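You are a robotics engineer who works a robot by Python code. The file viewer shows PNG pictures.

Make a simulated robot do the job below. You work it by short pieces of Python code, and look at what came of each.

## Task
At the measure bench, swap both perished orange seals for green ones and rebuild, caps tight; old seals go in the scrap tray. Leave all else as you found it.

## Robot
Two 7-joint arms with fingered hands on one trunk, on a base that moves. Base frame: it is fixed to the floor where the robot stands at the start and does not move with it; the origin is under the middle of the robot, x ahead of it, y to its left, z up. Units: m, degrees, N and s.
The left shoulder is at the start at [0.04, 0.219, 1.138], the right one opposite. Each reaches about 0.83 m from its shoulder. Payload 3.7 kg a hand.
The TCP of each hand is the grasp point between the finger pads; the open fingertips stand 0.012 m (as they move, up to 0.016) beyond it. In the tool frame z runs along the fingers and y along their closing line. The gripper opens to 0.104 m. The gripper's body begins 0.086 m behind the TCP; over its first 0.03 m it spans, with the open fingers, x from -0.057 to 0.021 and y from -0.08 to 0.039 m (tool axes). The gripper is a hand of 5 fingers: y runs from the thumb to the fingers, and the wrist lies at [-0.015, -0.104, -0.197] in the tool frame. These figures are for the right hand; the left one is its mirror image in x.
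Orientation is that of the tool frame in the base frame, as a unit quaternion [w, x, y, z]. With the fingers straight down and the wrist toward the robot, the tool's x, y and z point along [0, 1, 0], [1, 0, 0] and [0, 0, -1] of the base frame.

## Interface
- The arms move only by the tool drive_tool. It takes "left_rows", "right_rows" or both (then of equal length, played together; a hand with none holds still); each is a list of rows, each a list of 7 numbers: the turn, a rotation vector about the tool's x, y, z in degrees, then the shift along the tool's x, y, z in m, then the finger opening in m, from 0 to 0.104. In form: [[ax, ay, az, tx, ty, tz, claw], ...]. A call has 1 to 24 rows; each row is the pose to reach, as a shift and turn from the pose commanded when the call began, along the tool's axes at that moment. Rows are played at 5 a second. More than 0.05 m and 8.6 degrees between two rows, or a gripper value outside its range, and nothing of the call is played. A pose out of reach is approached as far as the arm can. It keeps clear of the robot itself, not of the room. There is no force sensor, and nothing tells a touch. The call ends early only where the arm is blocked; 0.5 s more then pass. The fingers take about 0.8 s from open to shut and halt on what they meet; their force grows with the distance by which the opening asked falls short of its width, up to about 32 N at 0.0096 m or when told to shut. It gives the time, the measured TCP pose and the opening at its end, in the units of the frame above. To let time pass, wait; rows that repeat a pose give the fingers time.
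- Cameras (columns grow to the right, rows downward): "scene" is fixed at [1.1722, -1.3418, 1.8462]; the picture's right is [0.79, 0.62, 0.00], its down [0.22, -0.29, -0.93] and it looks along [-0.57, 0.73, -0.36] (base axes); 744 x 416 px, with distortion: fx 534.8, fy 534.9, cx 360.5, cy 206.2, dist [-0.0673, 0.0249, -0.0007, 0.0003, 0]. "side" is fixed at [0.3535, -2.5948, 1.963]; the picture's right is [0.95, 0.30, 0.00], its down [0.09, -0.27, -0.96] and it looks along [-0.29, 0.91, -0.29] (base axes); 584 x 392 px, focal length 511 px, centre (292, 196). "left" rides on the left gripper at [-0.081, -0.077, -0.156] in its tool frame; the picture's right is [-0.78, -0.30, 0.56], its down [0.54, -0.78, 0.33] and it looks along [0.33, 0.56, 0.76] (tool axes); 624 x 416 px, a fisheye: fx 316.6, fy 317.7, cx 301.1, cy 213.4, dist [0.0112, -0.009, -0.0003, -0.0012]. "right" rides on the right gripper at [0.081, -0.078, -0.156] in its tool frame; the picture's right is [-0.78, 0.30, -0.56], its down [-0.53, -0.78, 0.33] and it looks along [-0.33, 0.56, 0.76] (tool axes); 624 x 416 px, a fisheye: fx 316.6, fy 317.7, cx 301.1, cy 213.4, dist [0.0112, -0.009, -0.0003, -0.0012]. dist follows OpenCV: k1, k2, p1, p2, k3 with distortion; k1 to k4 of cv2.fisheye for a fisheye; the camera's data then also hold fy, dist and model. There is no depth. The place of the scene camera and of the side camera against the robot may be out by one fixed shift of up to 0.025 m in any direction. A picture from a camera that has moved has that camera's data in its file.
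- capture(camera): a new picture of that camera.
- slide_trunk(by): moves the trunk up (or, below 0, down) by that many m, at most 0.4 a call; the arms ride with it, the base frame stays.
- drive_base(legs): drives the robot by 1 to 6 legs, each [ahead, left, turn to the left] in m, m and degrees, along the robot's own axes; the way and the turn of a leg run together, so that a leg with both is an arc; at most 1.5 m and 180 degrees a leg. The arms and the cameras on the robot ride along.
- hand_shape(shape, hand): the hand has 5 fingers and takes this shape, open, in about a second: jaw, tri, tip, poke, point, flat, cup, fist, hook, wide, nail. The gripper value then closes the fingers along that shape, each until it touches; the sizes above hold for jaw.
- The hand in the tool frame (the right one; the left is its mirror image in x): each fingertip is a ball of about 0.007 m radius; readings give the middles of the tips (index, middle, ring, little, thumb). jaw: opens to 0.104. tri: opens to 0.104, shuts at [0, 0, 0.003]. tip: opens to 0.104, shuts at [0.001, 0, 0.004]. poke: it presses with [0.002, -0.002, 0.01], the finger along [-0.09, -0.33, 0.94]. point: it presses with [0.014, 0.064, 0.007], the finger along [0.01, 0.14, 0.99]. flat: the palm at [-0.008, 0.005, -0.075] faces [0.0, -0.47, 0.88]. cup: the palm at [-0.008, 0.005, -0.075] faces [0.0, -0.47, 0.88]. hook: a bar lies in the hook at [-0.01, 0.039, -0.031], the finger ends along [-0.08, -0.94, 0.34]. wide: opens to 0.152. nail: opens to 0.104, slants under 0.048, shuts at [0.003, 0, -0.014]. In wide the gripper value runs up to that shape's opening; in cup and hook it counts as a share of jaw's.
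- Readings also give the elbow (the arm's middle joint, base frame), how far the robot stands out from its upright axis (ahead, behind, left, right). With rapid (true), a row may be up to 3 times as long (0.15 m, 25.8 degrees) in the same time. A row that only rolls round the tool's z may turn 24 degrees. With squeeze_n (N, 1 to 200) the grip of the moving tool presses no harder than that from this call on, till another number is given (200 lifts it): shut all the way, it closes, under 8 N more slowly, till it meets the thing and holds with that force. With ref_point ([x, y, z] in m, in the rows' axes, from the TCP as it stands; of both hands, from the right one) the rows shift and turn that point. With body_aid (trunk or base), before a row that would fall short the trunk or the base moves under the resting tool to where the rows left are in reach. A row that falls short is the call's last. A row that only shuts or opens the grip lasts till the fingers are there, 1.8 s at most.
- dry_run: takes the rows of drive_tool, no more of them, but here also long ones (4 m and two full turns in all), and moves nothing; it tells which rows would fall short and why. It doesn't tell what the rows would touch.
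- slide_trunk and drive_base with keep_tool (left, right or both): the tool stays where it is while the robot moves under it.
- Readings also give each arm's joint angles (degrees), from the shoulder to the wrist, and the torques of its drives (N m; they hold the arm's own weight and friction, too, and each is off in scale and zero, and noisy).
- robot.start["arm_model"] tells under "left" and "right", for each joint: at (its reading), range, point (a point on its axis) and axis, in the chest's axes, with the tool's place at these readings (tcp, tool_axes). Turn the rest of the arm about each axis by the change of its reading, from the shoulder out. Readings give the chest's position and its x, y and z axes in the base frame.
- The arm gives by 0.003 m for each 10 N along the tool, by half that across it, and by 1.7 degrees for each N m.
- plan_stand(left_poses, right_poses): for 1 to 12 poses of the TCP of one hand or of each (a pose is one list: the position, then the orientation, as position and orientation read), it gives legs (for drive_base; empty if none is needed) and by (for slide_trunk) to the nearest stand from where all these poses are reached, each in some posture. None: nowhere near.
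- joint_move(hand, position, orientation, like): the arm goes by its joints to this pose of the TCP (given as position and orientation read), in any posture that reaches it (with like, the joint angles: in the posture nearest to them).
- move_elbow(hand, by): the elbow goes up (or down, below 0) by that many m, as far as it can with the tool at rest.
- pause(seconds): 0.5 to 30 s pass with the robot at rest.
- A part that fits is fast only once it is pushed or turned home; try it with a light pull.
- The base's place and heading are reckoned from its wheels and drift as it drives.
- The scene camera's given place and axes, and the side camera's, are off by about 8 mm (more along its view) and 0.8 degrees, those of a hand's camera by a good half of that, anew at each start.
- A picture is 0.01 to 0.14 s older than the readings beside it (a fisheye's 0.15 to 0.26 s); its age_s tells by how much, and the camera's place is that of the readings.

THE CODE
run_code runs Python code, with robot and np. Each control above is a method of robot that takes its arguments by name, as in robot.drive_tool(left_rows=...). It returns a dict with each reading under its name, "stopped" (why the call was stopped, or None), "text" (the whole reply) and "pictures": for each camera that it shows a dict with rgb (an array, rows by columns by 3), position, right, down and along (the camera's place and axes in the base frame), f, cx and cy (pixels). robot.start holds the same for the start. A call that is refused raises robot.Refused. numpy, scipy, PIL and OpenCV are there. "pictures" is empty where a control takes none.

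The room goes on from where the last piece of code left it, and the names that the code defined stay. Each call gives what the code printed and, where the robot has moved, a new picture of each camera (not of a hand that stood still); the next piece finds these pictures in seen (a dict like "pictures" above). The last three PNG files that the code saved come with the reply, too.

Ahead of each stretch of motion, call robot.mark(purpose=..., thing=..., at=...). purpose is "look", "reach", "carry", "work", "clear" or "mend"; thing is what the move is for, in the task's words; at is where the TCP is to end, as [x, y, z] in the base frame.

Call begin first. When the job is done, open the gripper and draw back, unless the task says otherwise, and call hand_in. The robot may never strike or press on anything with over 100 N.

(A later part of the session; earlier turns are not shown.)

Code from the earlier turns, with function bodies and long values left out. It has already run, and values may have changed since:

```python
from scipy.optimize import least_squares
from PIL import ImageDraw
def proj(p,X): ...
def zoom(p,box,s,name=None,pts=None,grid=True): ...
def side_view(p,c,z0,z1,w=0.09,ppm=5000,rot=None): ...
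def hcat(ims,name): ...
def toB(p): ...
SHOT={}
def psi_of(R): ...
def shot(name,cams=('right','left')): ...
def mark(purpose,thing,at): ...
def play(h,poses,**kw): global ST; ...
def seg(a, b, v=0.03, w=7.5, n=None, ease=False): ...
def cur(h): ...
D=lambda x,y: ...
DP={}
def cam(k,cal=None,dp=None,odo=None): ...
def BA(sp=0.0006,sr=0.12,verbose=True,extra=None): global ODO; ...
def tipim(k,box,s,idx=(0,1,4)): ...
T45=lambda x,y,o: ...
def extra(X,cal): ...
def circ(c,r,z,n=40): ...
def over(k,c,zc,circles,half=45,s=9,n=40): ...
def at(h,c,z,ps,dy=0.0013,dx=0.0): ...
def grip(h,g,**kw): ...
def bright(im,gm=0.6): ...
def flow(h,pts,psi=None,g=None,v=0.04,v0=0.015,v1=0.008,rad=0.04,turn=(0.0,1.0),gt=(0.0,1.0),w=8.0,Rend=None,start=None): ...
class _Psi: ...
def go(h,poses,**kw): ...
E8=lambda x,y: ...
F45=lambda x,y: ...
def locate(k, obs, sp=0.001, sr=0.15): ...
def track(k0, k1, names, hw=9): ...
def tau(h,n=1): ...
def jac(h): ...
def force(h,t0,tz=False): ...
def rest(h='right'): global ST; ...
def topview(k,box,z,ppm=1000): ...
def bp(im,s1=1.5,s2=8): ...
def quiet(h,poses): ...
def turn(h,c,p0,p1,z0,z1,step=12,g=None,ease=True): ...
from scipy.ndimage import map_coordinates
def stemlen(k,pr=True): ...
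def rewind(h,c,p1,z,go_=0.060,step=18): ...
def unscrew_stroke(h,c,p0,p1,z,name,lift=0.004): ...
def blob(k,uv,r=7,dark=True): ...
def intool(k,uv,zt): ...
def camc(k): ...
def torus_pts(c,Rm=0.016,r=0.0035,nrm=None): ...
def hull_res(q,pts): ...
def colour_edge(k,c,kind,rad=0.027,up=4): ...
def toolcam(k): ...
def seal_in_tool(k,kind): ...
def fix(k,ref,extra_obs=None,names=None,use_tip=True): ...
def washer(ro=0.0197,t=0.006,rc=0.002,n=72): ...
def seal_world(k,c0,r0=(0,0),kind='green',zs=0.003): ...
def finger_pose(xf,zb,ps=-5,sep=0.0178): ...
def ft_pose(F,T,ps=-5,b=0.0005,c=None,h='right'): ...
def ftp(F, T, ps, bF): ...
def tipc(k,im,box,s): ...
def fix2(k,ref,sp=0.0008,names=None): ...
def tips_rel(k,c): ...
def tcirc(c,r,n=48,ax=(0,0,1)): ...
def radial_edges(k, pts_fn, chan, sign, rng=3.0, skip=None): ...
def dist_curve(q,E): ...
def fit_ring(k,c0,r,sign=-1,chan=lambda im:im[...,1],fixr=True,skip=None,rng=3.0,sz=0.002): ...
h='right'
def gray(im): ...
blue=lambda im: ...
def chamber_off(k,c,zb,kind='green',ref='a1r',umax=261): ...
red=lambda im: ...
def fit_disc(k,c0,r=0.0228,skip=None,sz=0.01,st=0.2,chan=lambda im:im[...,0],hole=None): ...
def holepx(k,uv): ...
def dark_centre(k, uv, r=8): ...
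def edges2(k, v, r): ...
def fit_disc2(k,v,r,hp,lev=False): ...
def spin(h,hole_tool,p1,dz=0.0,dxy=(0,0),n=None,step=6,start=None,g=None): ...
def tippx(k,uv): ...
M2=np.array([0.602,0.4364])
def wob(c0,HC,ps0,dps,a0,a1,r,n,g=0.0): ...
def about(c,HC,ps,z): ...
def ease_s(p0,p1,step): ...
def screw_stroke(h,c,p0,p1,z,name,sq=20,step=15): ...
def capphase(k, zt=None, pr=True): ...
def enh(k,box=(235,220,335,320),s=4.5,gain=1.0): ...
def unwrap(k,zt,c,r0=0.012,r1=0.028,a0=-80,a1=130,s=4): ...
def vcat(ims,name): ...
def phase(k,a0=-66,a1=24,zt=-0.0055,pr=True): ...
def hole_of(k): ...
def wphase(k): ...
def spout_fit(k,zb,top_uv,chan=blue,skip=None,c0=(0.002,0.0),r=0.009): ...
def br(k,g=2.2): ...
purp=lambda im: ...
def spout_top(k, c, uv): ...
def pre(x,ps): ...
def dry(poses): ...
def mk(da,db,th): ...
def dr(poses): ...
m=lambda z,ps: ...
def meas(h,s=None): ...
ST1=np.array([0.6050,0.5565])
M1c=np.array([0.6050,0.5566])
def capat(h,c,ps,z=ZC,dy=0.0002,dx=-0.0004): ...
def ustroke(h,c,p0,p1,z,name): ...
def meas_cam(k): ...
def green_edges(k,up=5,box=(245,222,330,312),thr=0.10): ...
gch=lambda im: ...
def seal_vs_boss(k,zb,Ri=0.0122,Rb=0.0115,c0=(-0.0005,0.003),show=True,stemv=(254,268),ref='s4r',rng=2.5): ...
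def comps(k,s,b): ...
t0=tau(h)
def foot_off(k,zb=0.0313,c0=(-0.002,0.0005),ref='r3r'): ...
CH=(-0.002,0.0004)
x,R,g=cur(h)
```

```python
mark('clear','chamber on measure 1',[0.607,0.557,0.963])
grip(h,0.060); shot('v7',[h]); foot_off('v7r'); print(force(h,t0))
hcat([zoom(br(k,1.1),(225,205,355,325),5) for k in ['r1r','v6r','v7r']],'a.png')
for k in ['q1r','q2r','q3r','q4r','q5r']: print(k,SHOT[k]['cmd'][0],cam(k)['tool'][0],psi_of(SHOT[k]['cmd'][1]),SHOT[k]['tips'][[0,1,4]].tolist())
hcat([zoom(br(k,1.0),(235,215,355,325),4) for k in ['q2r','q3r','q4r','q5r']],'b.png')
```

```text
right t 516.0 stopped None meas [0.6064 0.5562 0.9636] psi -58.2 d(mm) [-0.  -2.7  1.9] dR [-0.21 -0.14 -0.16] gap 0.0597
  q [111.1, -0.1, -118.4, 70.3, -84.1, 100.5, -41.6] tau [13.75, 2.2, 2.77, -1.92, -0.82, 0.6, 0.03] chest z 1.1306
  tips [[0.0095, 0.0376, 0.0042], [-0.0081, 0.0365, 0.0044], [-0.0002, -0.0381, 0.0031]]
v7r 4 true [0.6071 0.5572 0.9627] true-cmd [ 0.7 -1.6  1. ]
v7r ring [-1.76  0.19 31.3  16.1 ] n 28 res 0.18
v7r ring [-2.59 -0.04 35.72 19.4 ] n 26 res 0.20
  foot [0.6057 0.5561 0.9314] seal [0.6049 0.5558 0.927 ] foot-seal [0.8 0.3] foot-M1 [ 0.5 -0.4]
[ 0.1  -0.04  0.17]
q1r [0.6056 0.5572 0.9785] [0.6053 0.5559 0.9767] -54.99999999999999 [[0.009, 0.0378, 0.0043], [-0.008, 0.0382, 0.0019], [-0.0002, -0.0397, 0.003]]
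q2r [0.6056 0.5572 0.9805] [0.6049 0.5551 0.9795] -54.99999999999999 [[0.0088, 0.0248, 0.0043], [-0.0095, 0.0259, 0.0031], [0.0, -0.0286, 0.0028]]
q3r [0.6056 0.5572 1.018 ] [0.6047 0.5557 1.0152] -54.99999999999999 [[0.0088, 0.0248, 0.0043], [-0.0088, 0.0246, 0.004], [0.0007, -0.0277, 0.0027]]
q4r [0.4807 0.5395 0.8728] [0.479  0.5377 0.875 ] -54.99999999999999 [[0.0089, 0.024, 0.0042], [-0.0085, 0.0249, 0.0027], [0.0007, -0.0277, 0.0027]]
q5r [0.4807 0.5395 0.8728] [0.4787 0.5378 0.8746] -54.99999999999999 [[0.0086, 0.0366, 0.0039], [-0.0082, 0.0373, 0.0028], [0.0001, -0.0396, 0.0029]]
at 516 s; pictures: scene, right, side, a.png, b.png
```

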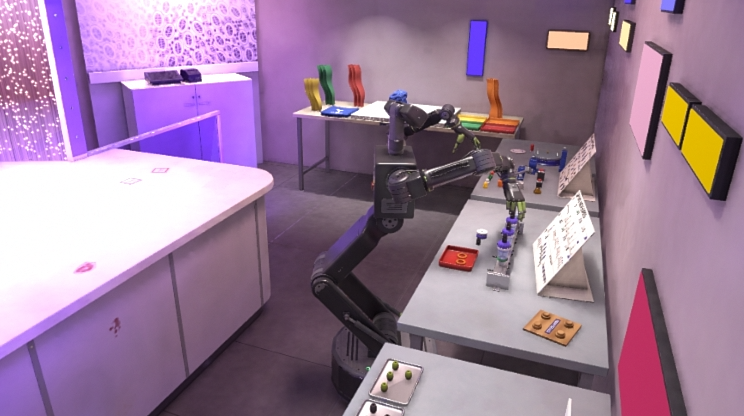

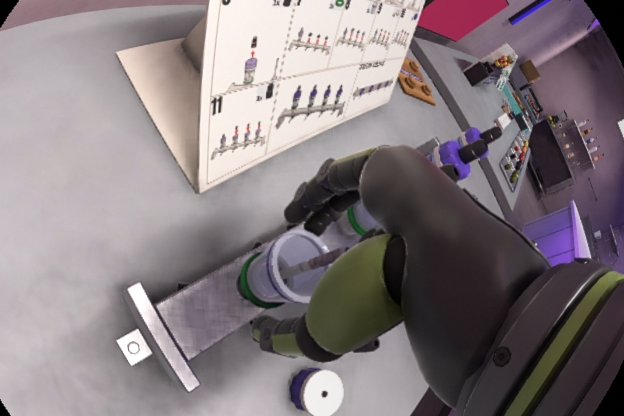

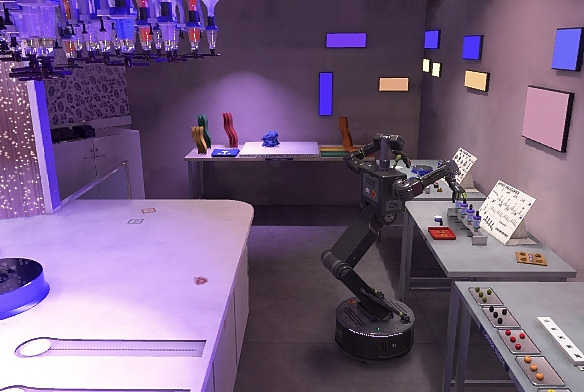

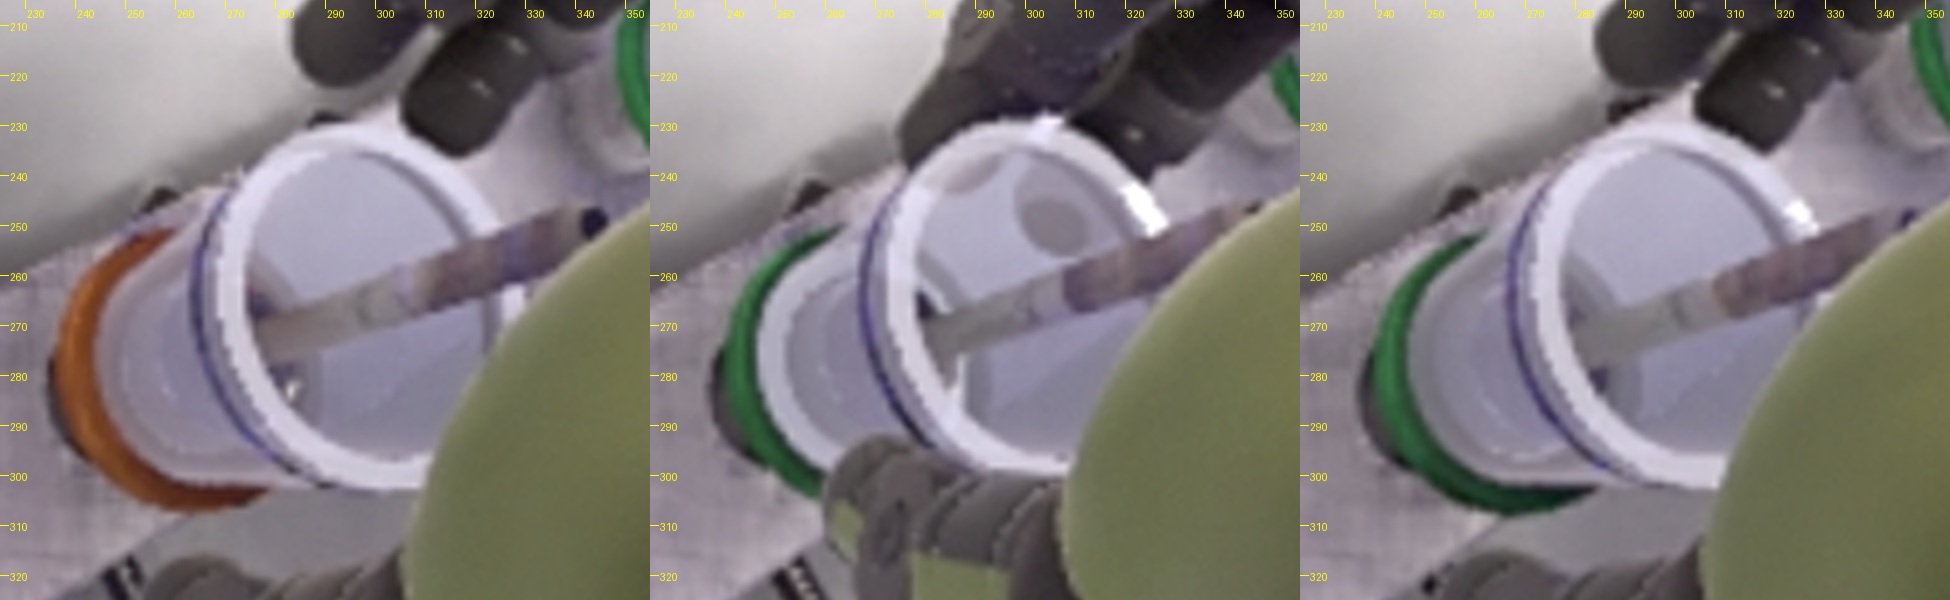

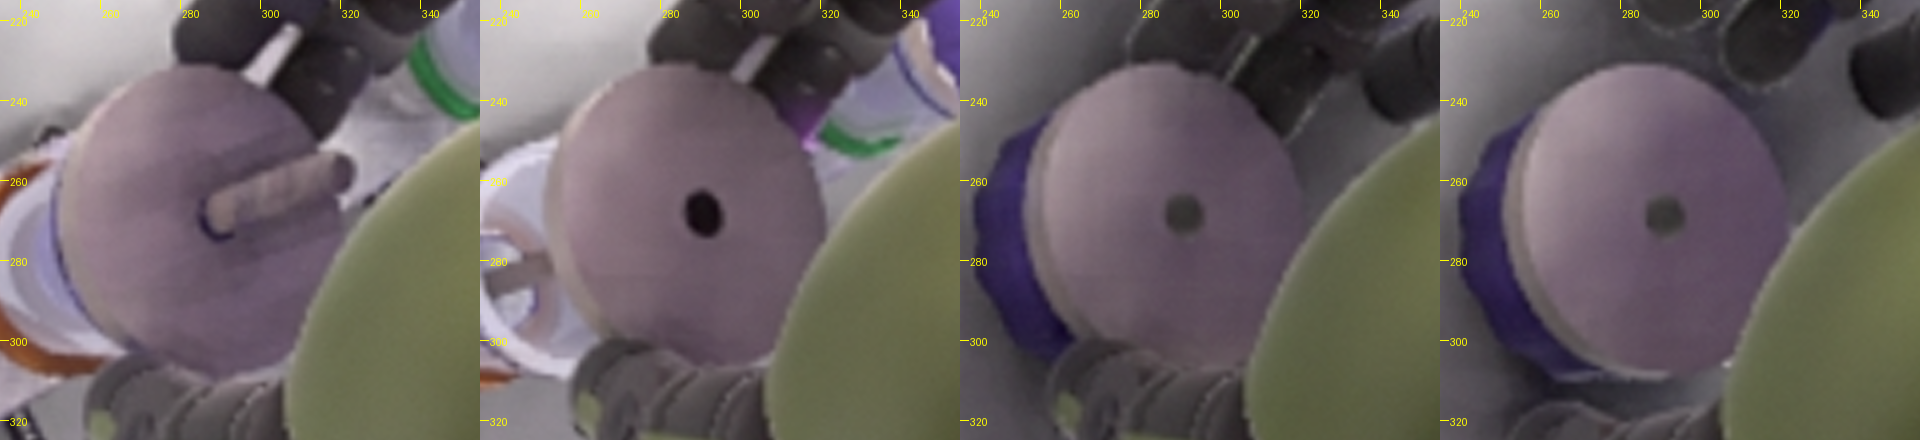

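```python
x,R,g=cur(h); tg=np.array([0.4807,0.5395,0.8738])
mark('reach','disc of measure 1',[0.479,0.5378,0.875])
p=flow(h,[[x[0],x[1],1.05],[tg[0],tg[1],1.0],tg],psi=-55,g=0.062,rad=0.025,v=0.04,v1=0.005,turn=(0.25,0.8))
print(len(p),quiet(h,p))
go(h,p); rest(); shot('w1',[h])
print(dark_centre('q5r',(291,268.5)),dark_centre('w1r',(291,268.5)))
hcat([zoom(br(k,1.0),(235,215,355,325),5) for k in ['q4r','q5r','w1r']],'a.png')
hcat([side_view(cam('w1r'),c,0.905,1.03,w=0.07,ppm=6000) for c in [M1c,M2]],'b.png')
```

```text
13 True
right t 519.0 stopped None meas [0.4803 0.5361 0.8743] psi -55.1 d(mm) [-0.4 -3.4  0.5] dR [-0.28  0.31 -0.13] gap 0.0614
  q [107.9, -0.9, -120.4, 98.3, -83.8, 94.1, -14.5] tau [11.8, 2.24, 2.89, -1.08, -0.42, 0.71, 0.02] chest z 1.1322
right t 519.5 stopped None meas [0.4804 0.536  0.8746] psi -55.1 d(mm) [-0.3 -3.5  0.8] dR [-0.28  0.31 -0.13] gap 0.0614
  q [108.0, -0.8, -120.4, 98.3, -83.8, 94.1, -14.5] tau [12.12, 2.72, 2.95, -1.0, -0.36, 0.77, 0.03] chest z 1.1322
(array([291.0375, 268.9742]), (10.0, 10.3)) (array([290.8915, 273.0242]), (9.6, 10.2))
at 520 s; pictures: scene, right, side, a.png, b.png
```

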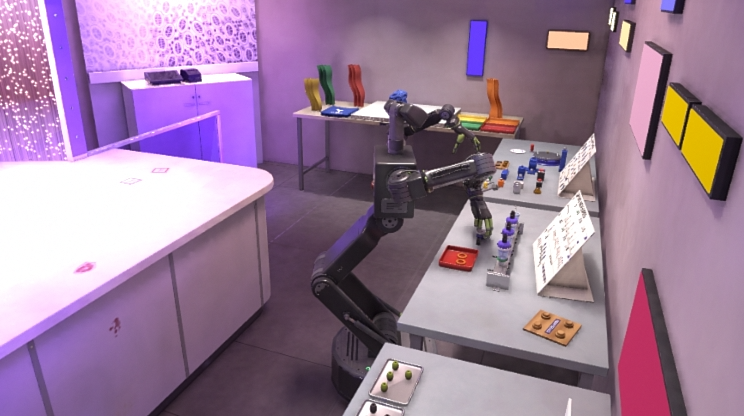

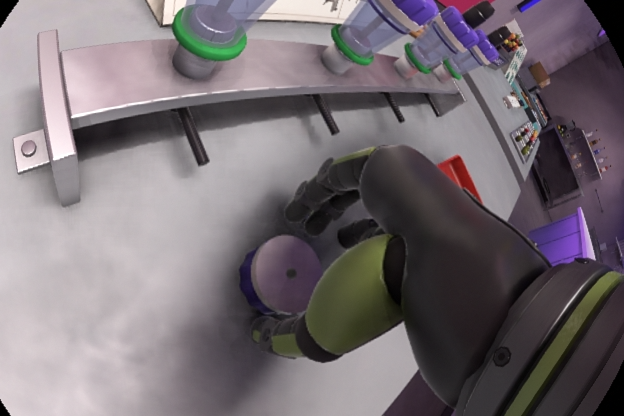

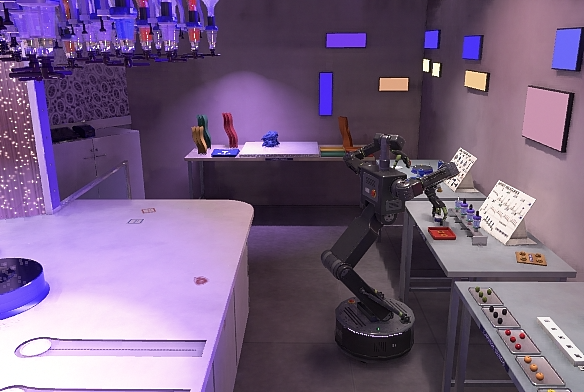

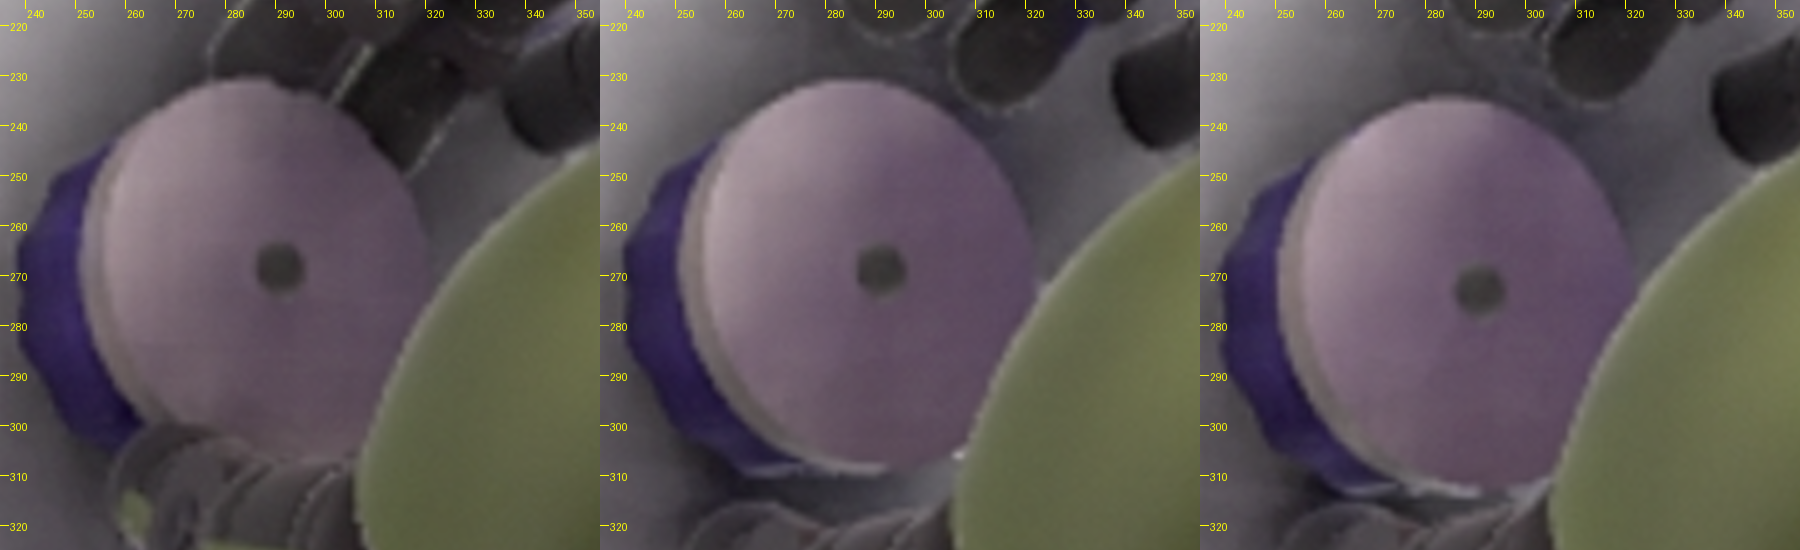

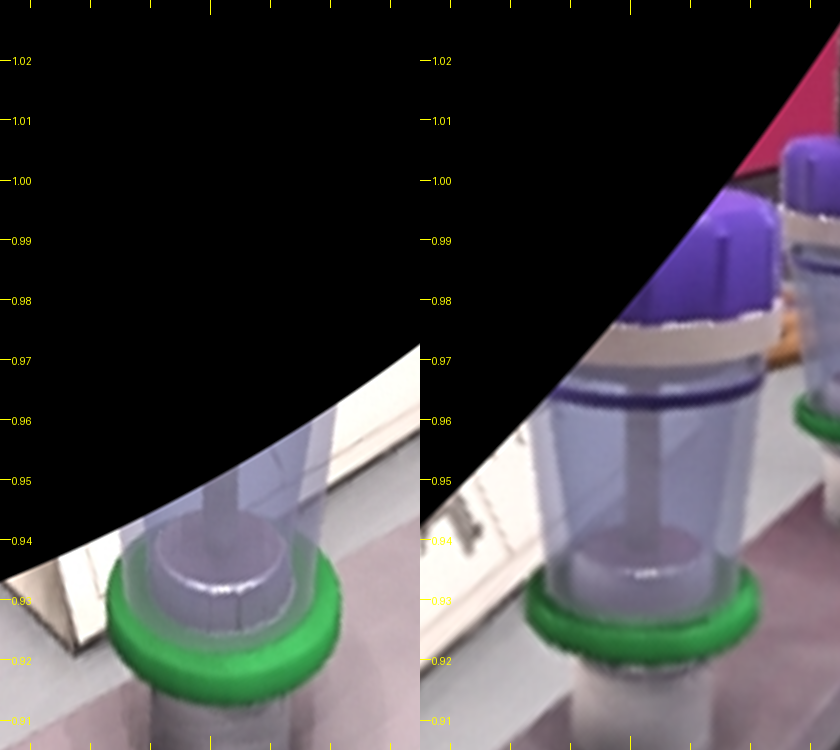

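```python
DP['w1r']=np.zeros(6)
d=intool('w1r',np.array([290.9,273.0]),0.001)-intool('q5r',np.array([291.0,268.8]),0.001); print(d*1000)
x,R,g=cur(h); xn=x+0.85*(R[:,0]*d[0]+R[:,1]*d[1])+[0,0,0.0003]
play(h,[((x+xn)/2,R,0.058),(xn,R,0.054)]); shot('w2',[h]); print(dark_centre('w2r',(291,270)))
hcat([zoom(br(k,1.0),(235,215,355,325),5) for k in ['q5r','w1r','w2r']],'a.png')
```

```text
[-0.8657 -2.3992  0.    ]
right t 520.4 stopped None meas [0.4798 0.5369 0.8755] psi -55.1 d(mm) [ 0.9 -3.8  1.4] dR [-0.28  0.31 -0.13] gap 0.0491
  q [107.9, -1.2, -120.3, 98.1, -83.6, 94.2, -14.3] tau [11.62, 2.41, 2.96, -1.01, -0.37, 0.75, 0.01] chest z 1.1322
(array([291.4955, 269.3243]), (10.2, 10.7))
at 520 s; pictures: scene, right, side, a.png
```

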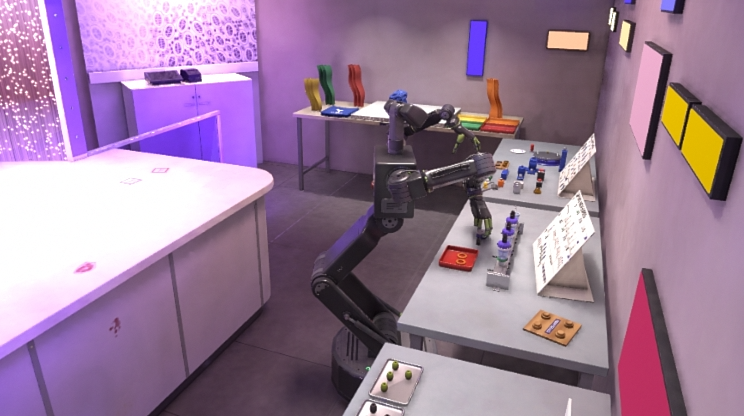

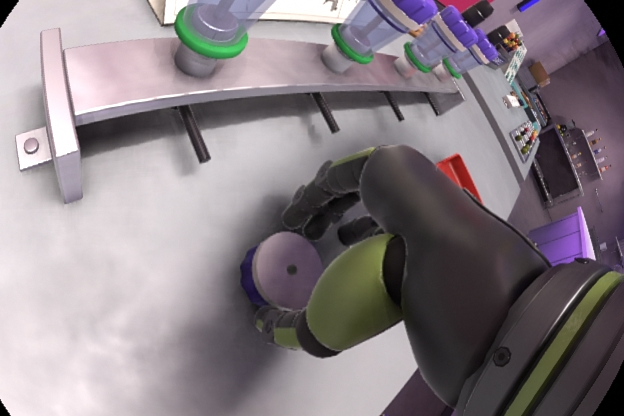

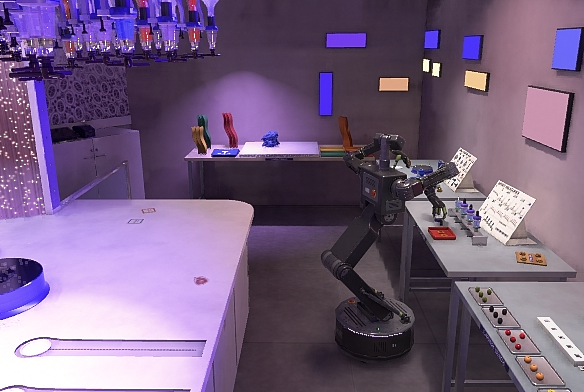

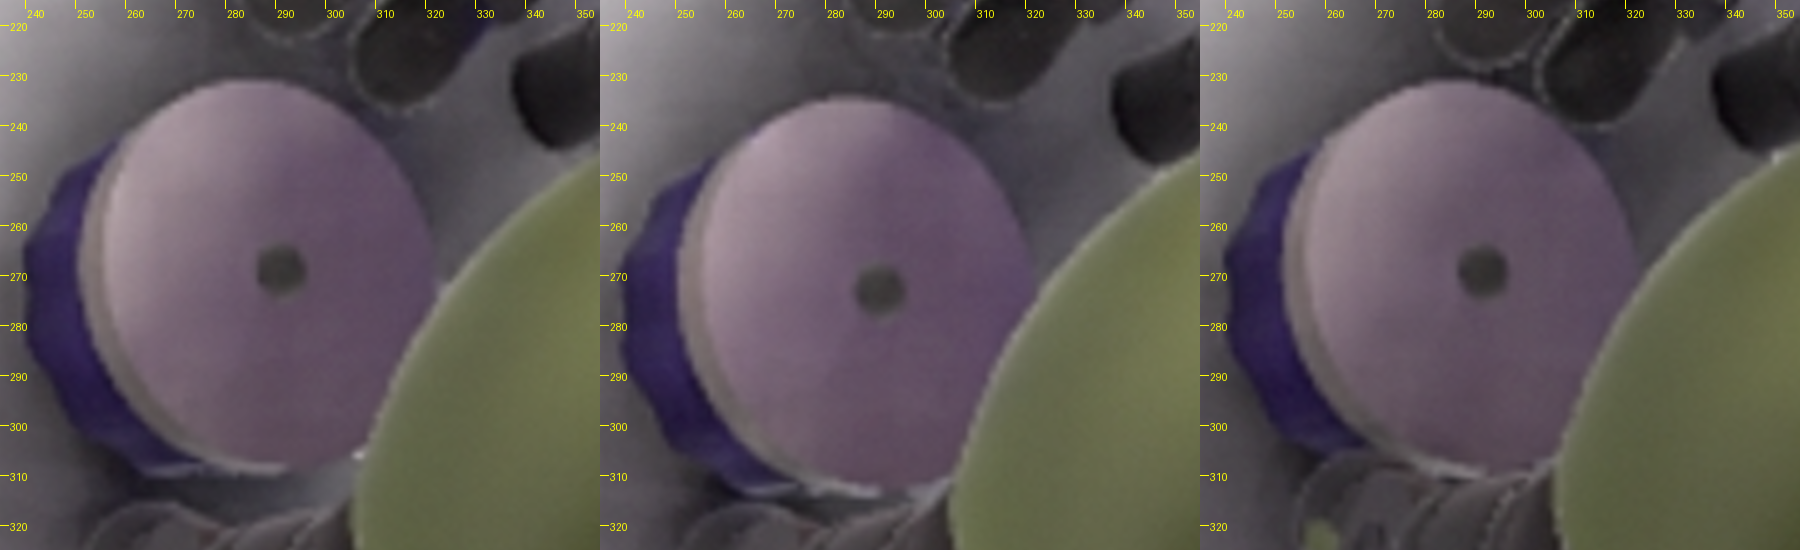

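```python
grip(h,0.0,squeeze_n=9); shot('w3',[h])
mark('carry','disc onto measure 1',[0.605,0.556,0.978])
x,R,g=cur(h); go(h,[(x+[0,0,0.003],R,0.0),(x+[0,0,0.009],R,0.0),(x+[0,0,0.018],R,0.0)]); shot('w4',[h])
print(dark_centre('w3r',(291,269)),dark_centre('w4r',(291,269)),SHOT['w4r']['tips'][[0,1,4]])
hcat([zoom(br(k,1.0),(225,215,355,325),4.8) for k in ['q4r','w3r','w4r']],'a.png')
```

```text
right t 521.5 stopped None meas [0.4799 0.5369 0.8755] psi -55.1 d(mm) [ 1.  -3.8  1.4] dR [-0.28  0.31 -0.13] gap 0.0396
  q [107.9, -1.2, -120.3, 98.1, -83.6, 94.2, -14.3] tau [11.55, 2.05, 2.96, -1.08, -0.4, 0.76, 0.04] chest z 1.1322
  tips [[0.0093, 0.0264, 0.0044], [-0.0089, 0.0266, 0.0038], [0.0004, -0.0268, 0.0023]]
right t 522.6 stopped None meas [0.4771 0.5377 0.8934] psi -55.1 d(mm) [-1.8 -3.1  1.3] dR [-0.28  0.31 -0.13] gap 0.0385
  q [109.8, -0.4, -118.7, 99.0, -82.1, 95.6, -14.9] tau [11.66, 1.8, 2.98, -1.21, -0.36, 0.8, 0.04] chest z 1.1322
(array([291.5566, 269.5803]), (10.0, 10.5)) (array([293.7289, 267.4218]), (9.5, 10.4)) [[ 0.0093  0.0264  0.0044]
 [-0.0085  0.0269  0.0035]
 [ 0.0004 -0.0268  0.0023]]
at 523 s; pictures: scene, right, side, a.png
```

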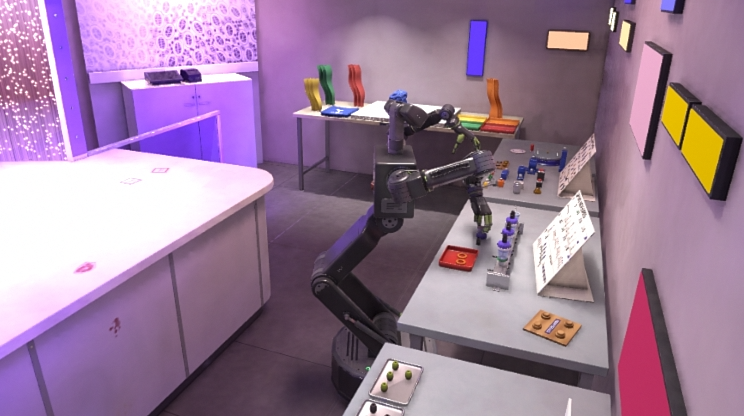

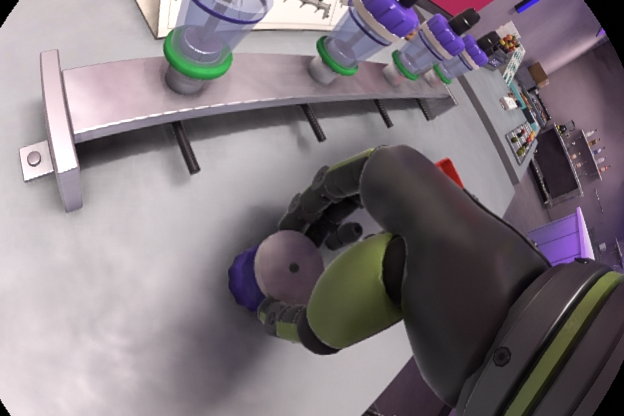

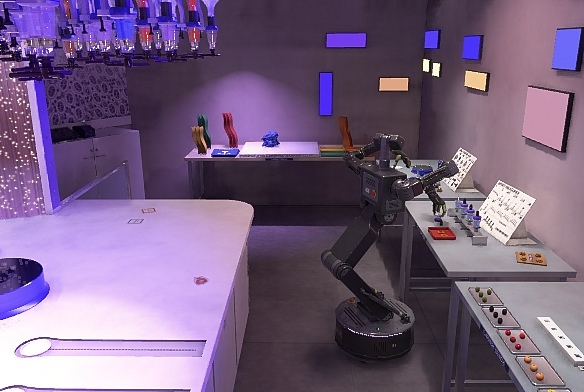

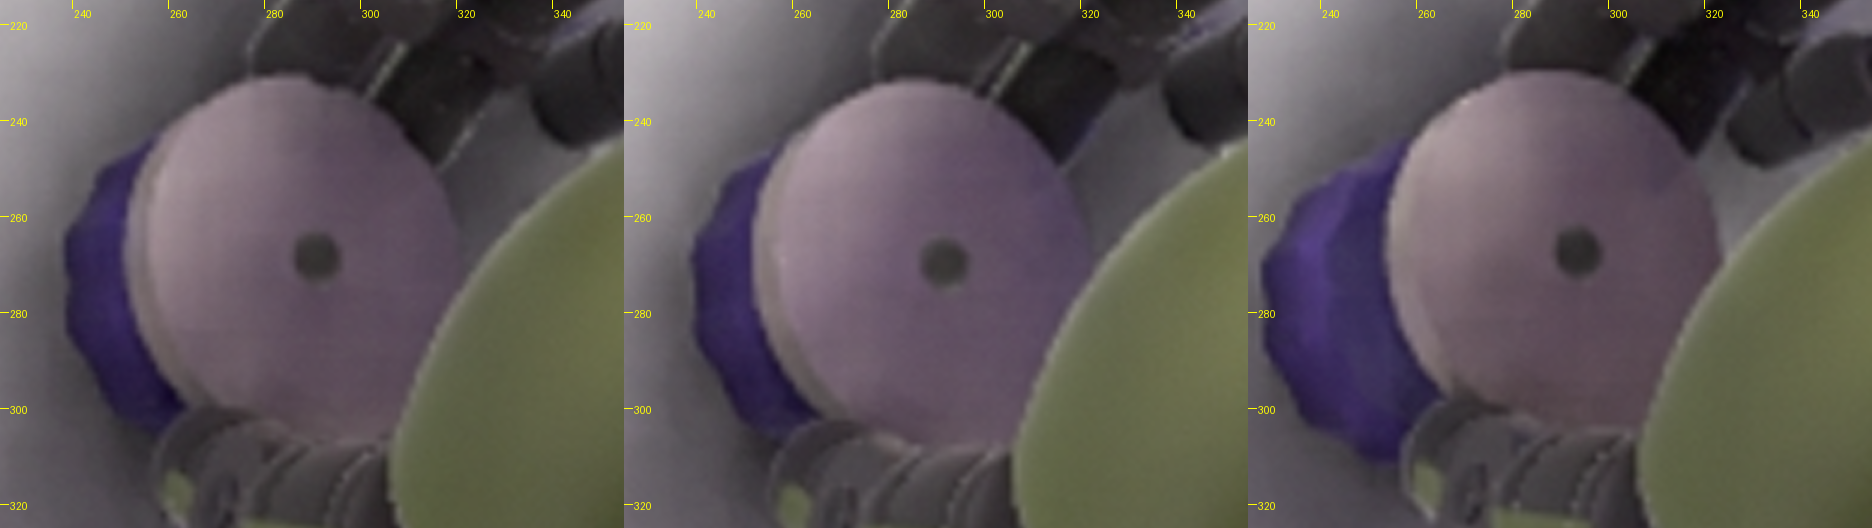

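```python
DP['w4r']=np.zeros(6)
hl=intool('w4r',np.array([293.7,267.4]),0.001); print(hl*1000, intool('q3r',dark_centre('q3r',(290.5,268.3))[0],0.001)*1000)
x,R,g=cur(h); c=np.array(ST1[:2])-(R[:,0]*hl[0]+R[:,1]*hl[1])[:2]+[0.0005,0.0015]
tg=np.r_[c,1.0225]; print(tg)
p=flow(h,[[x[0],x[1],0.97],[0.53,0.547,1.05],[tg[0],tg[1],1.05],tg],psi=-55,rad=0.02,v=0.04,v1=0.004)
for q in p: print(q[0],end=' ')
print(len(p),quiet(h,p))
go(h,p); rest(); shot('w5',[h]); t0=tau(h)
def disc_off(k,uv,ref='q3r',zt=0.001):
    x_,R_=fix2(k,ref); q=dark_centre(k,uv); hl=intool(k,q[0],zt); w=x_+R_@hl; print('  hole px',q,'tool',(hl*1000).round(2),'world',w,'hole-stem',((w[:2]-np.array(ST1[:2]))*1000).round(1)); return w,hl
disc_off('w5r',(293.7,267.4)); disc_off('q3r',(290.5,268.3),ref='n2r') if False else None
hcat([zoom(br(k,1.0),(215,215,345,325),5) for k in ['q3r','w5r']],'a.png')
```

```text
[-2.1266  1.6237  1.    ] [-0.6614  0.0239  1.    ]
[0.6063 0.5605 1.0225]
[0.4789 0.5407 0.911 ] [0.4789 0.5407 0.9378] [0.4825 0.5412 0.9721] [0.502  0.5436 1.0061] [0.5213 0.5459 1.0361] [0.5472 0.5501 1.0499] [0.5727 0.5546 1.05  ] [0.5932 0.5582 1.0493] [0.6048 0.5603 1.0395] [0.6063 0.5605 1.0287] [0.6063 0.5605 1.0225] 11 True
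right t 525.2 stopped None meas [0.6059 0.5567 1.0214] psi -55.1 d(mm) [-0.4 -3.8 -1.1] dR [-0.15  0.21 -0.13] gap 0.0385
  q [117.9, -0.1, -117.8, 69.3, -80.5, 102.5, -48.3] tau [13.46, 2.47, 2.55, -2.39, -0.96, 0.53, 0.0] chest z 1.1318
right t 525.7 stopped None meas [0.6058 0.5568 1.0216] psi -55.1 d(mm) [-0.5 -3.8 -0.9] dR [-0.15  0.21 -0.13] gap 0.0385
  q [118.0, -0.1, -117.8, 69.4, -80.5, 102.5, -48.3] tau [13.73, 3.23, 2.59, -2.23, -0.89, 0.57, 0.02] chest z 1.1318
w5r 12 true [0.6066 0.5581 1.0214] true-cmd [ 0.3 -2.5 -1.1]
  hole px (array([293.651, 267.606]), (9.1, 11.5)) tool [-2.14  1.49  1.  ] world [0.6057 0.5556 1.0205] hole-stem [ 0.7 -0.9]
at 526 s; pictures: scene, right, side, a.png
```

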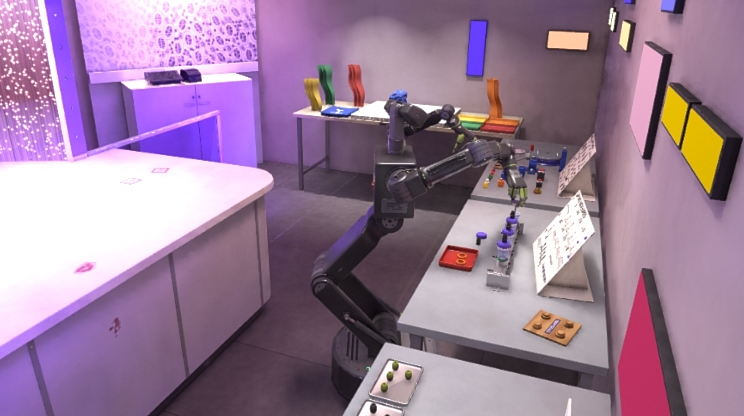

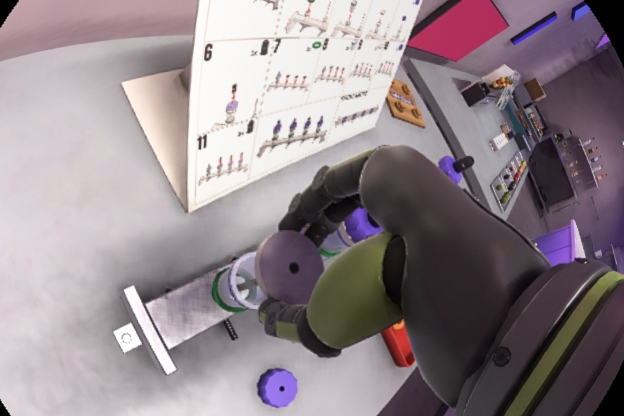

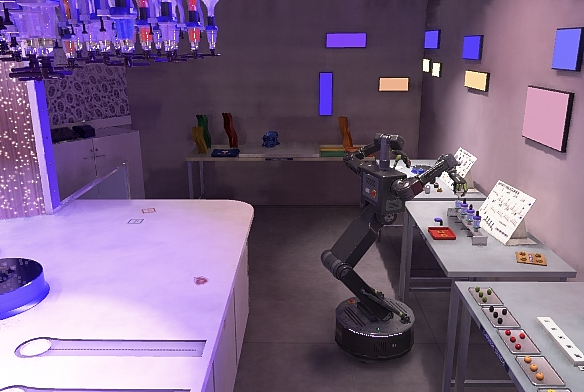

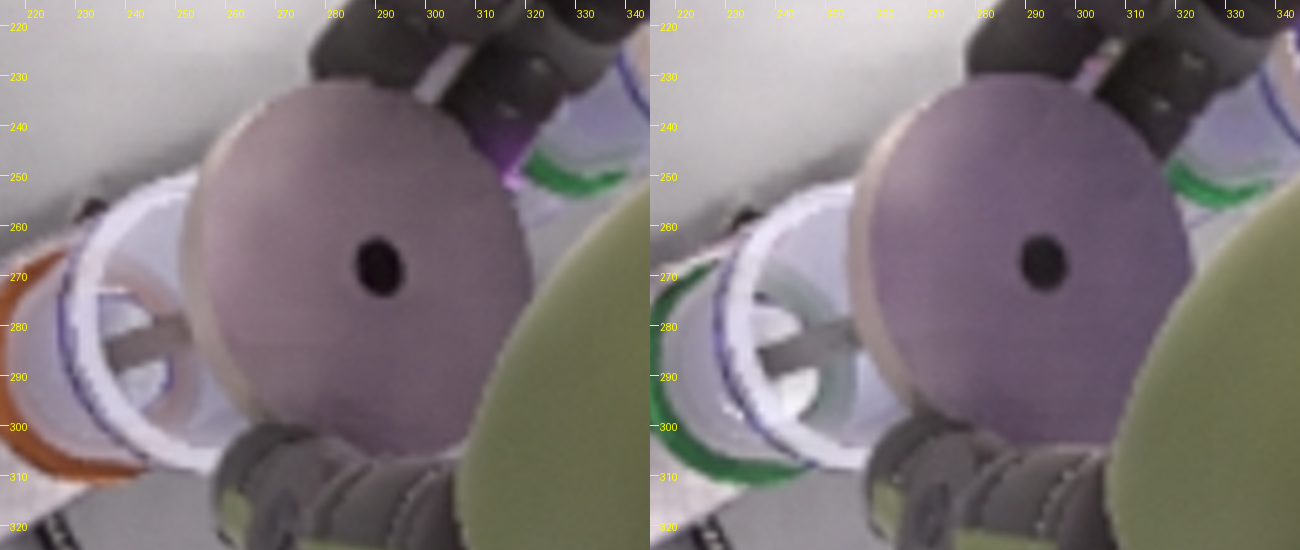

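```python
hcat([zoom(br(k,1.2),(240,220,335,320),6.5) for k in ['q1r','q3r','w5r']],'a.png')
```

```text
at 526 s; pictures: a.png
```

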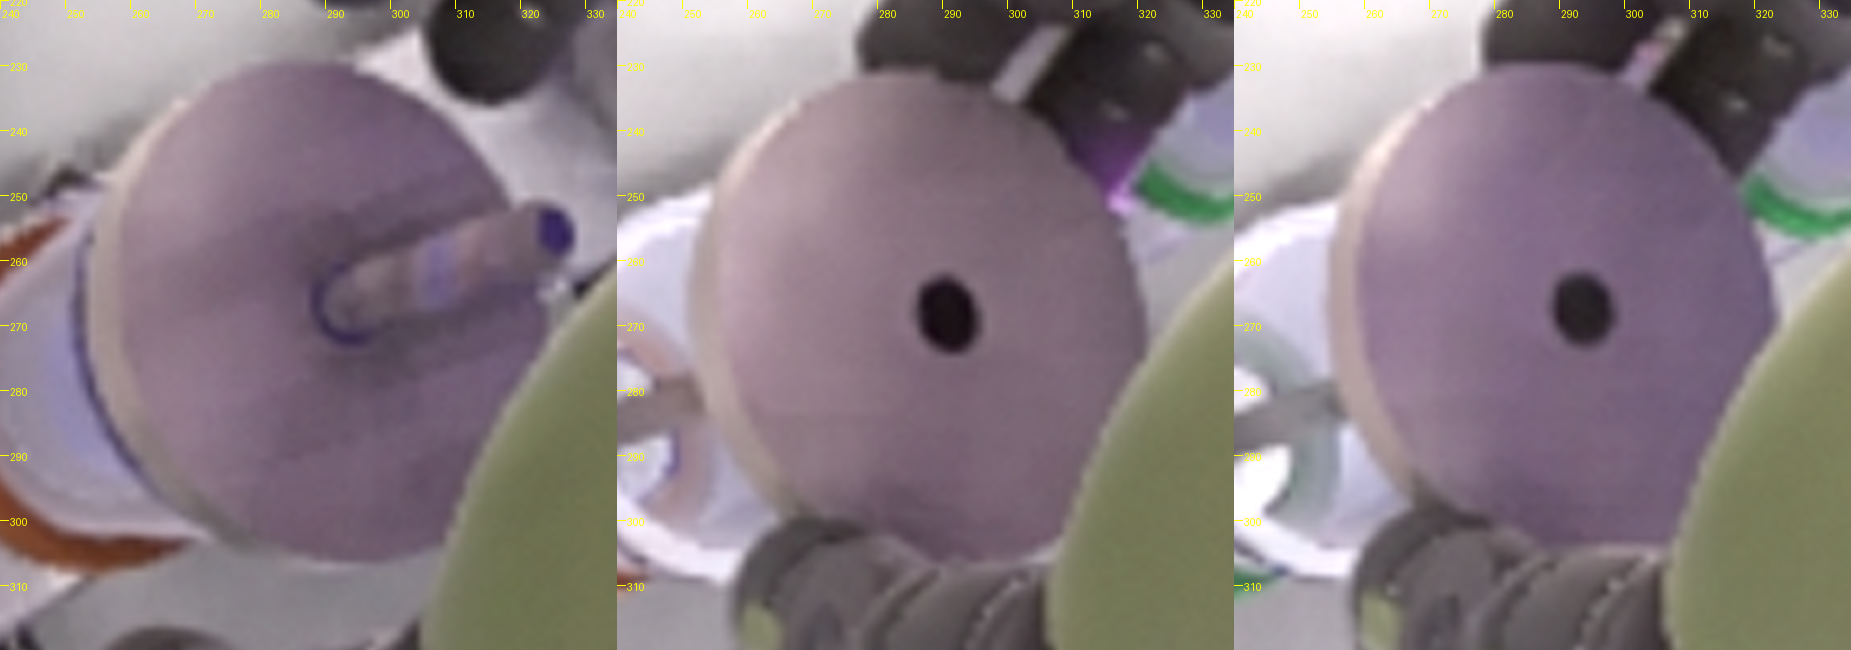

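```python
def grad_edges(k,P3,rng=2.0,skip=None,thr=6):
    p=toolcam(k); q=proj(p,P3); c=q.mean(0); out=[]; im=SHOT[k]['rgb'].astype(float)
    for i in range(len(q)):
        if skip and skip(q[i]): continue
        t=q[(i+1)%len(q)]-q[i-1]; n=np.array([t[1],-t[0]]); n/=np.linalg.norm(n)
        s=np.arange(-rng,rng+0.01,0.1); P=q[i]+s[:,None]*n
        d=np.sqrt(sum((np.gradient(map_coordinates(im[...,j],[P[:,1],P[:,0]],order=3))*10)**2 for j in range(3))); j=np.argmax(d)
        if 1<j<len(s)-2 and d[j]>thr: out.append(P[j])
    return np.array(out)
def disc_fit(k,uv,zt,r=0.0225,free_r=False,fixz=False,sk=lambda q:False):
    p=toolcam(k); v=np.r_[intool(k,np.array(uv,float),zt),0,0,r]
    hidden=lambda q:(q[1]>297) or (q[0]>309 and q[1]>268) or sk(q)
    for it in range(4):
        ax=np.array([v[3],v[4],1]); ax/=np.linalg.norm(ax)
        Et=grad_edges(k,tcirc(v[:3],v[5],90,ax),rng=2.0 if it<2 else 1.3,skip=lambda q:hidden(q) or (262<q[0]<278 and q[1]<250))
        Eb=grad_edges(k,tcirc(v[:3]+0.006*ax,v[5],90,ax),rng=2.0 if it<2 else 1.3,skip=lambda q:hidden(q) or q[0]>262 or q[1]<250)
        def f(v):
            ax=np.array([v[3],v[4],1]); ax/=np.linalg.norm(ax)
            return np.r_[dist_curve(proj(p,tcirc(v[:3],v[5],180,ax)),Et)/0.3,dist_curve(proj(p,tcirc(v[:3]+0.006*ax,v[5],180,ax)),Eb)/0.3,(proj(p,v[:3])-uv)/0.2,(v[5]-r)*(0 if free_r else 1e7),(v[2]-zt)*(1e7 if fixz else 0)]
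        s=least_squares(f,v,loss='soft_l1',x_scale=[1e-3]*3+[0.02]*2+[1e-3]); v=s.x
    print(k,'centre',(v[:3]*1000).round(2),'tilt',np.degrees(v[3:5]).round(1),'r %.2f'%(v[5]*1000),len(Et),len(Eb),'res %.2f'%(0.3*np.median(abs(s.fun[:-4]))))
    im=zoom(br(k,1.2),(240,220,335,320),6.5,pts=np.r_[tcirc(v[:3],v[5],60,ax)]); d=ImageDraw.Draw(im)
    for e in np.r_[Et,Eb]: d.ellipse([(e[0]-240)*6.5-2,(e[1]-220)*6.5-2,(e[0]-240)*6.5+2,(e[1]-220)*6.5+2],fill='red')
    return v,im
v1,i1=disc_fit('q1r',(293.3,267.3),-0.0023,free_r=True,fixz=True,sk=lambda q:q[0]>314 and q[1]>250)
RD=v1[5]
v2,i2=disc_fit('q3r',dark_centre('q3r',(290.5,268.3))[0],0.001,r=RD,sk=lambda q:q[0]>285 and q[0]<300)
v3,i3=disc_fit('w5r',dark_centre('w5r',(293.6,267.6))[0],0.001,r=RD)
v4,i4=disc_fit('q5r',dark_centre('q5r',(291,269))[0],0.001,r=RD)
v5,i5=disc_fit('w2r',dark_centre('w2r',(291,269))[0],0.001,r=RD)
hcat([i1,i2,i3],'a.png')
```

```text
q1r centre [-0.25 -0.14 -2.3 ] tilt [ 0.7 -0.7] r 23.18 39 11 res 0.14
q3r centre [-0.02 -0.61 -0.28] tilt [ 0.3 -1.3] r 23.18 37 18 res 0.20
w5r centre [-1.28  0.74 -0.6 ] tilt [2.2 0.4] r 23.18 47 15 res 0.22
q5r centre [-0.03 -1.15 -0.93] tilt [0.5 0.1] r 23.18 45 18 res 0.19
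w2r centre [-0.45 -1.15 -0.81] tilt [1.6 0.4] r 23.18 46 18 res 0.19
at 526 s; pictures: a.png
```

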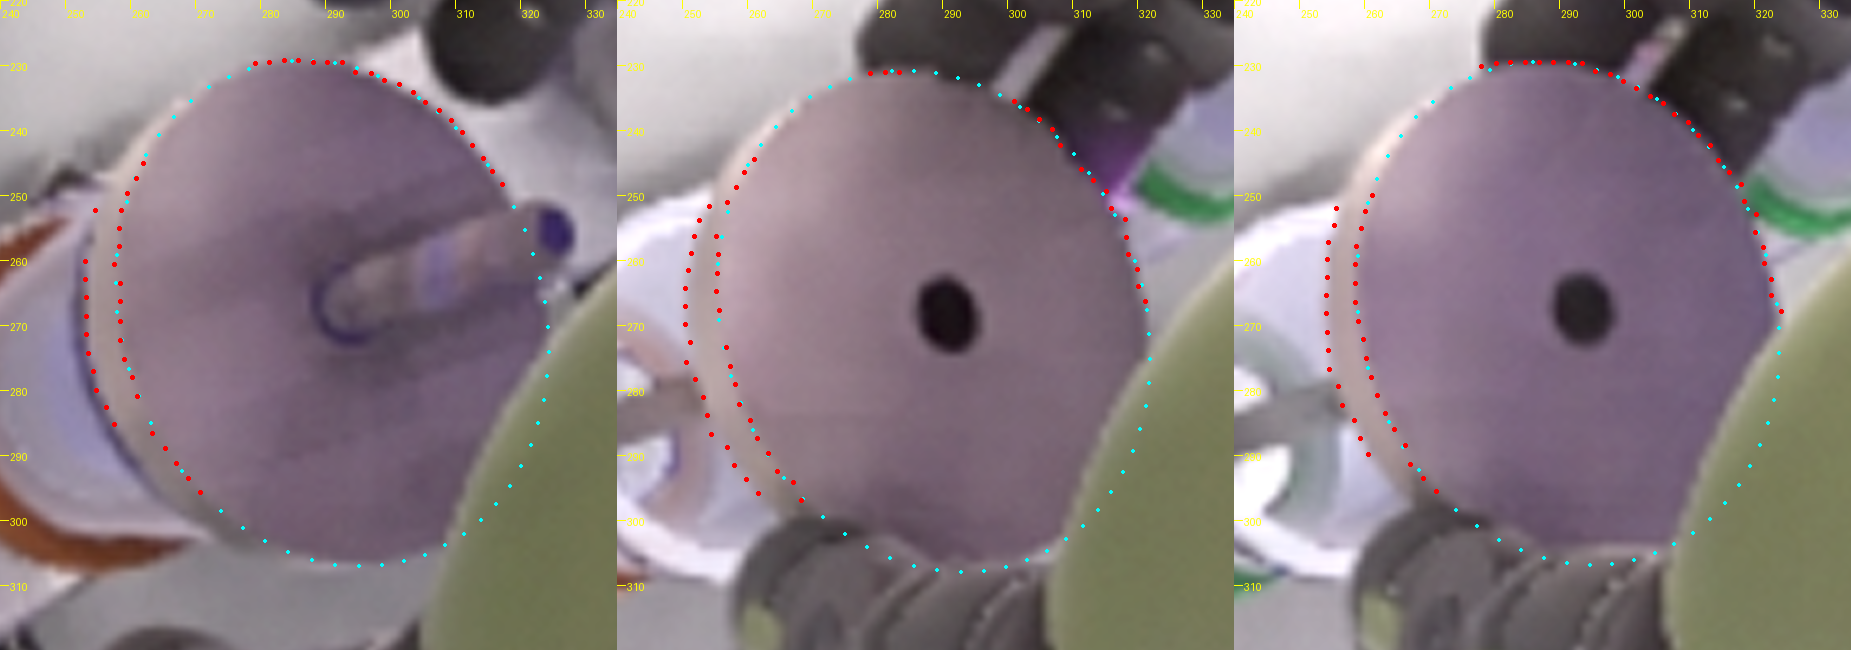

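```python
STEM=np.array([0.6048,0.5562])
def disc_off(k,ref='q3r'):
    x_,R_=fix2(k,ref); q=dark_centre(k,(293.6,267.6)); hl=intool(k,q[0],-0.0006)+[0.0002,0.00004,0.006]; w=x_+R_@hl; print('  hole px',q,'bottom tool',(hl*1000).round(2),'world',w,'hole-stem',((w[:2]-STEM)*1000).round(1)); return w,hl
disc_off('w5r')
x,R,g=cur(h)
go(h,seg(cur(h),(x+[-0.0009,-0.0008,-0.0042],R,0.0),n=3)); rest(); shot('w6',[h]); disc_off('w6r'); print(force(h,t0))
```

```text
w5r 12 true [0.6066 0.5581 1.0214] true-cmd [ 0.3 -2.5 -1.1]
  hole px (array([293.6445, 267.5999]), (9.1, 11.6)) bottom tool [-1.15  0.74  5.4 ] world [0.606  0.5568 1.016 ] hole-stem [1.2 0.6]
right t 526.8 stopped None meas [0.605  0.5569 1.0177] psi -55.1 d(mm) [-0.4 -2.8 -0.6] dR [-0.15  0.21 -0.13] gap 0.0385
  q [117.7, 0.1, -117.9, 70.1, -80.6, 102.2, -47.6] tau [13.37, 2.76, 2.61, -2.45, -0.94, 0.54, -0.01] chest z 1.1318
right t 527.3 stopped None meas [0.6055 0.557  1.0175] psi -55.1 d(mm) [ 0.  -2.8 -0.8] dR [-0.15  0.21 -0.13] gap 0.0385
  q [117.7, 0.1, -117.9, 70.1, -80.6, 102.2, -47.6] tau [13.35, 2.22, 2.61, -2.16, -0.88, 0.56, 0.04] chest z 1.1318
w6r 12 true [0.6056 0.5576 1.0175] true-cmd [ 0.2 -2.2 -0.8]
  hole px (array([293.6809, 267.6457]), (9.2, 11.7)) bottom tool [-1.18  0.72  5.4 ] world [0.605  0.5563 1.0122] hole-stem [0.2 0.1]
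[ 0.22 -0.35  0.45]
at 527 s; pictures: scene, right, side
```

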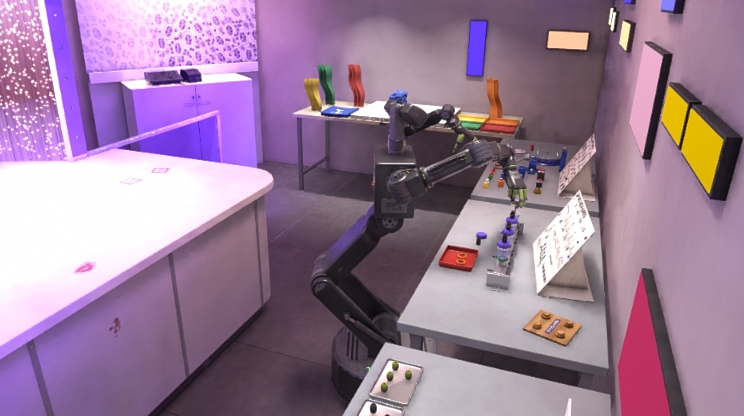

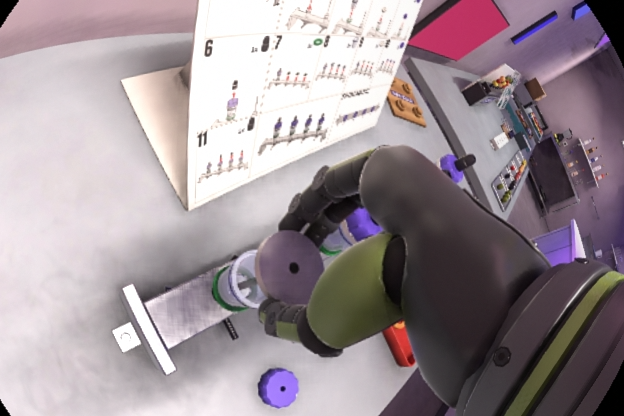

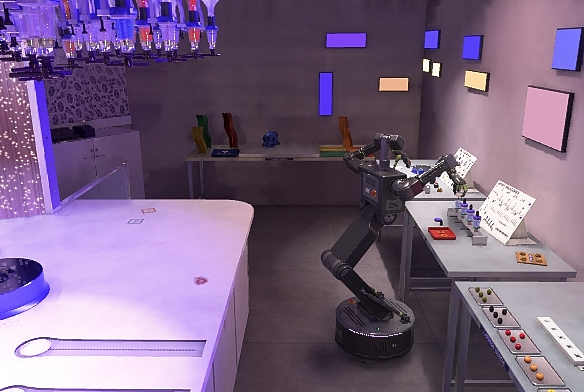

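```python
x,R,g=cur(h)
go(h,seg(cur(h),(x+[-0.0001,-0.0002,-0.0055],R,0.0),n=5)); shot('w7',[h]); disc_off('w7r'); print(force(h,t0))
hcat([zoom(br(k,1.3),(240,220,335,320),6.5) for k in ['w6r','w7r']],'a.png')
```

```text
right t 528.5 stopped None meas [0.6048 0.5573 1.0126] psi -55.1 d(mm) [-0.5 -2.3 -0.2] dR [-0.36  0.06 -0.13] gap 0.0379
  q [117.1, 0.0, -118.2, 70.2, -80.9, 101.8, -47.2] tau [12.88, 1.6, 2.81, -2.18, -0.86, 0.05, 0.11] chest z 1.1319
w7r 12 true [0.6056 0.5576 1.0124] true-cmd [ 0.3 -2.  -0.4]
  hole px (array([294.314 , 267.5216]), (8.9, 12.0)) bottom tool [-1.55  1.01  5.4 ] world [0.6049 0.5558 1.007 ] hole-stem [ 0.1 -0.4]
[-0.72 -2.28  1.77]
at 529 s; pictures: scene, right, side, a.png
```

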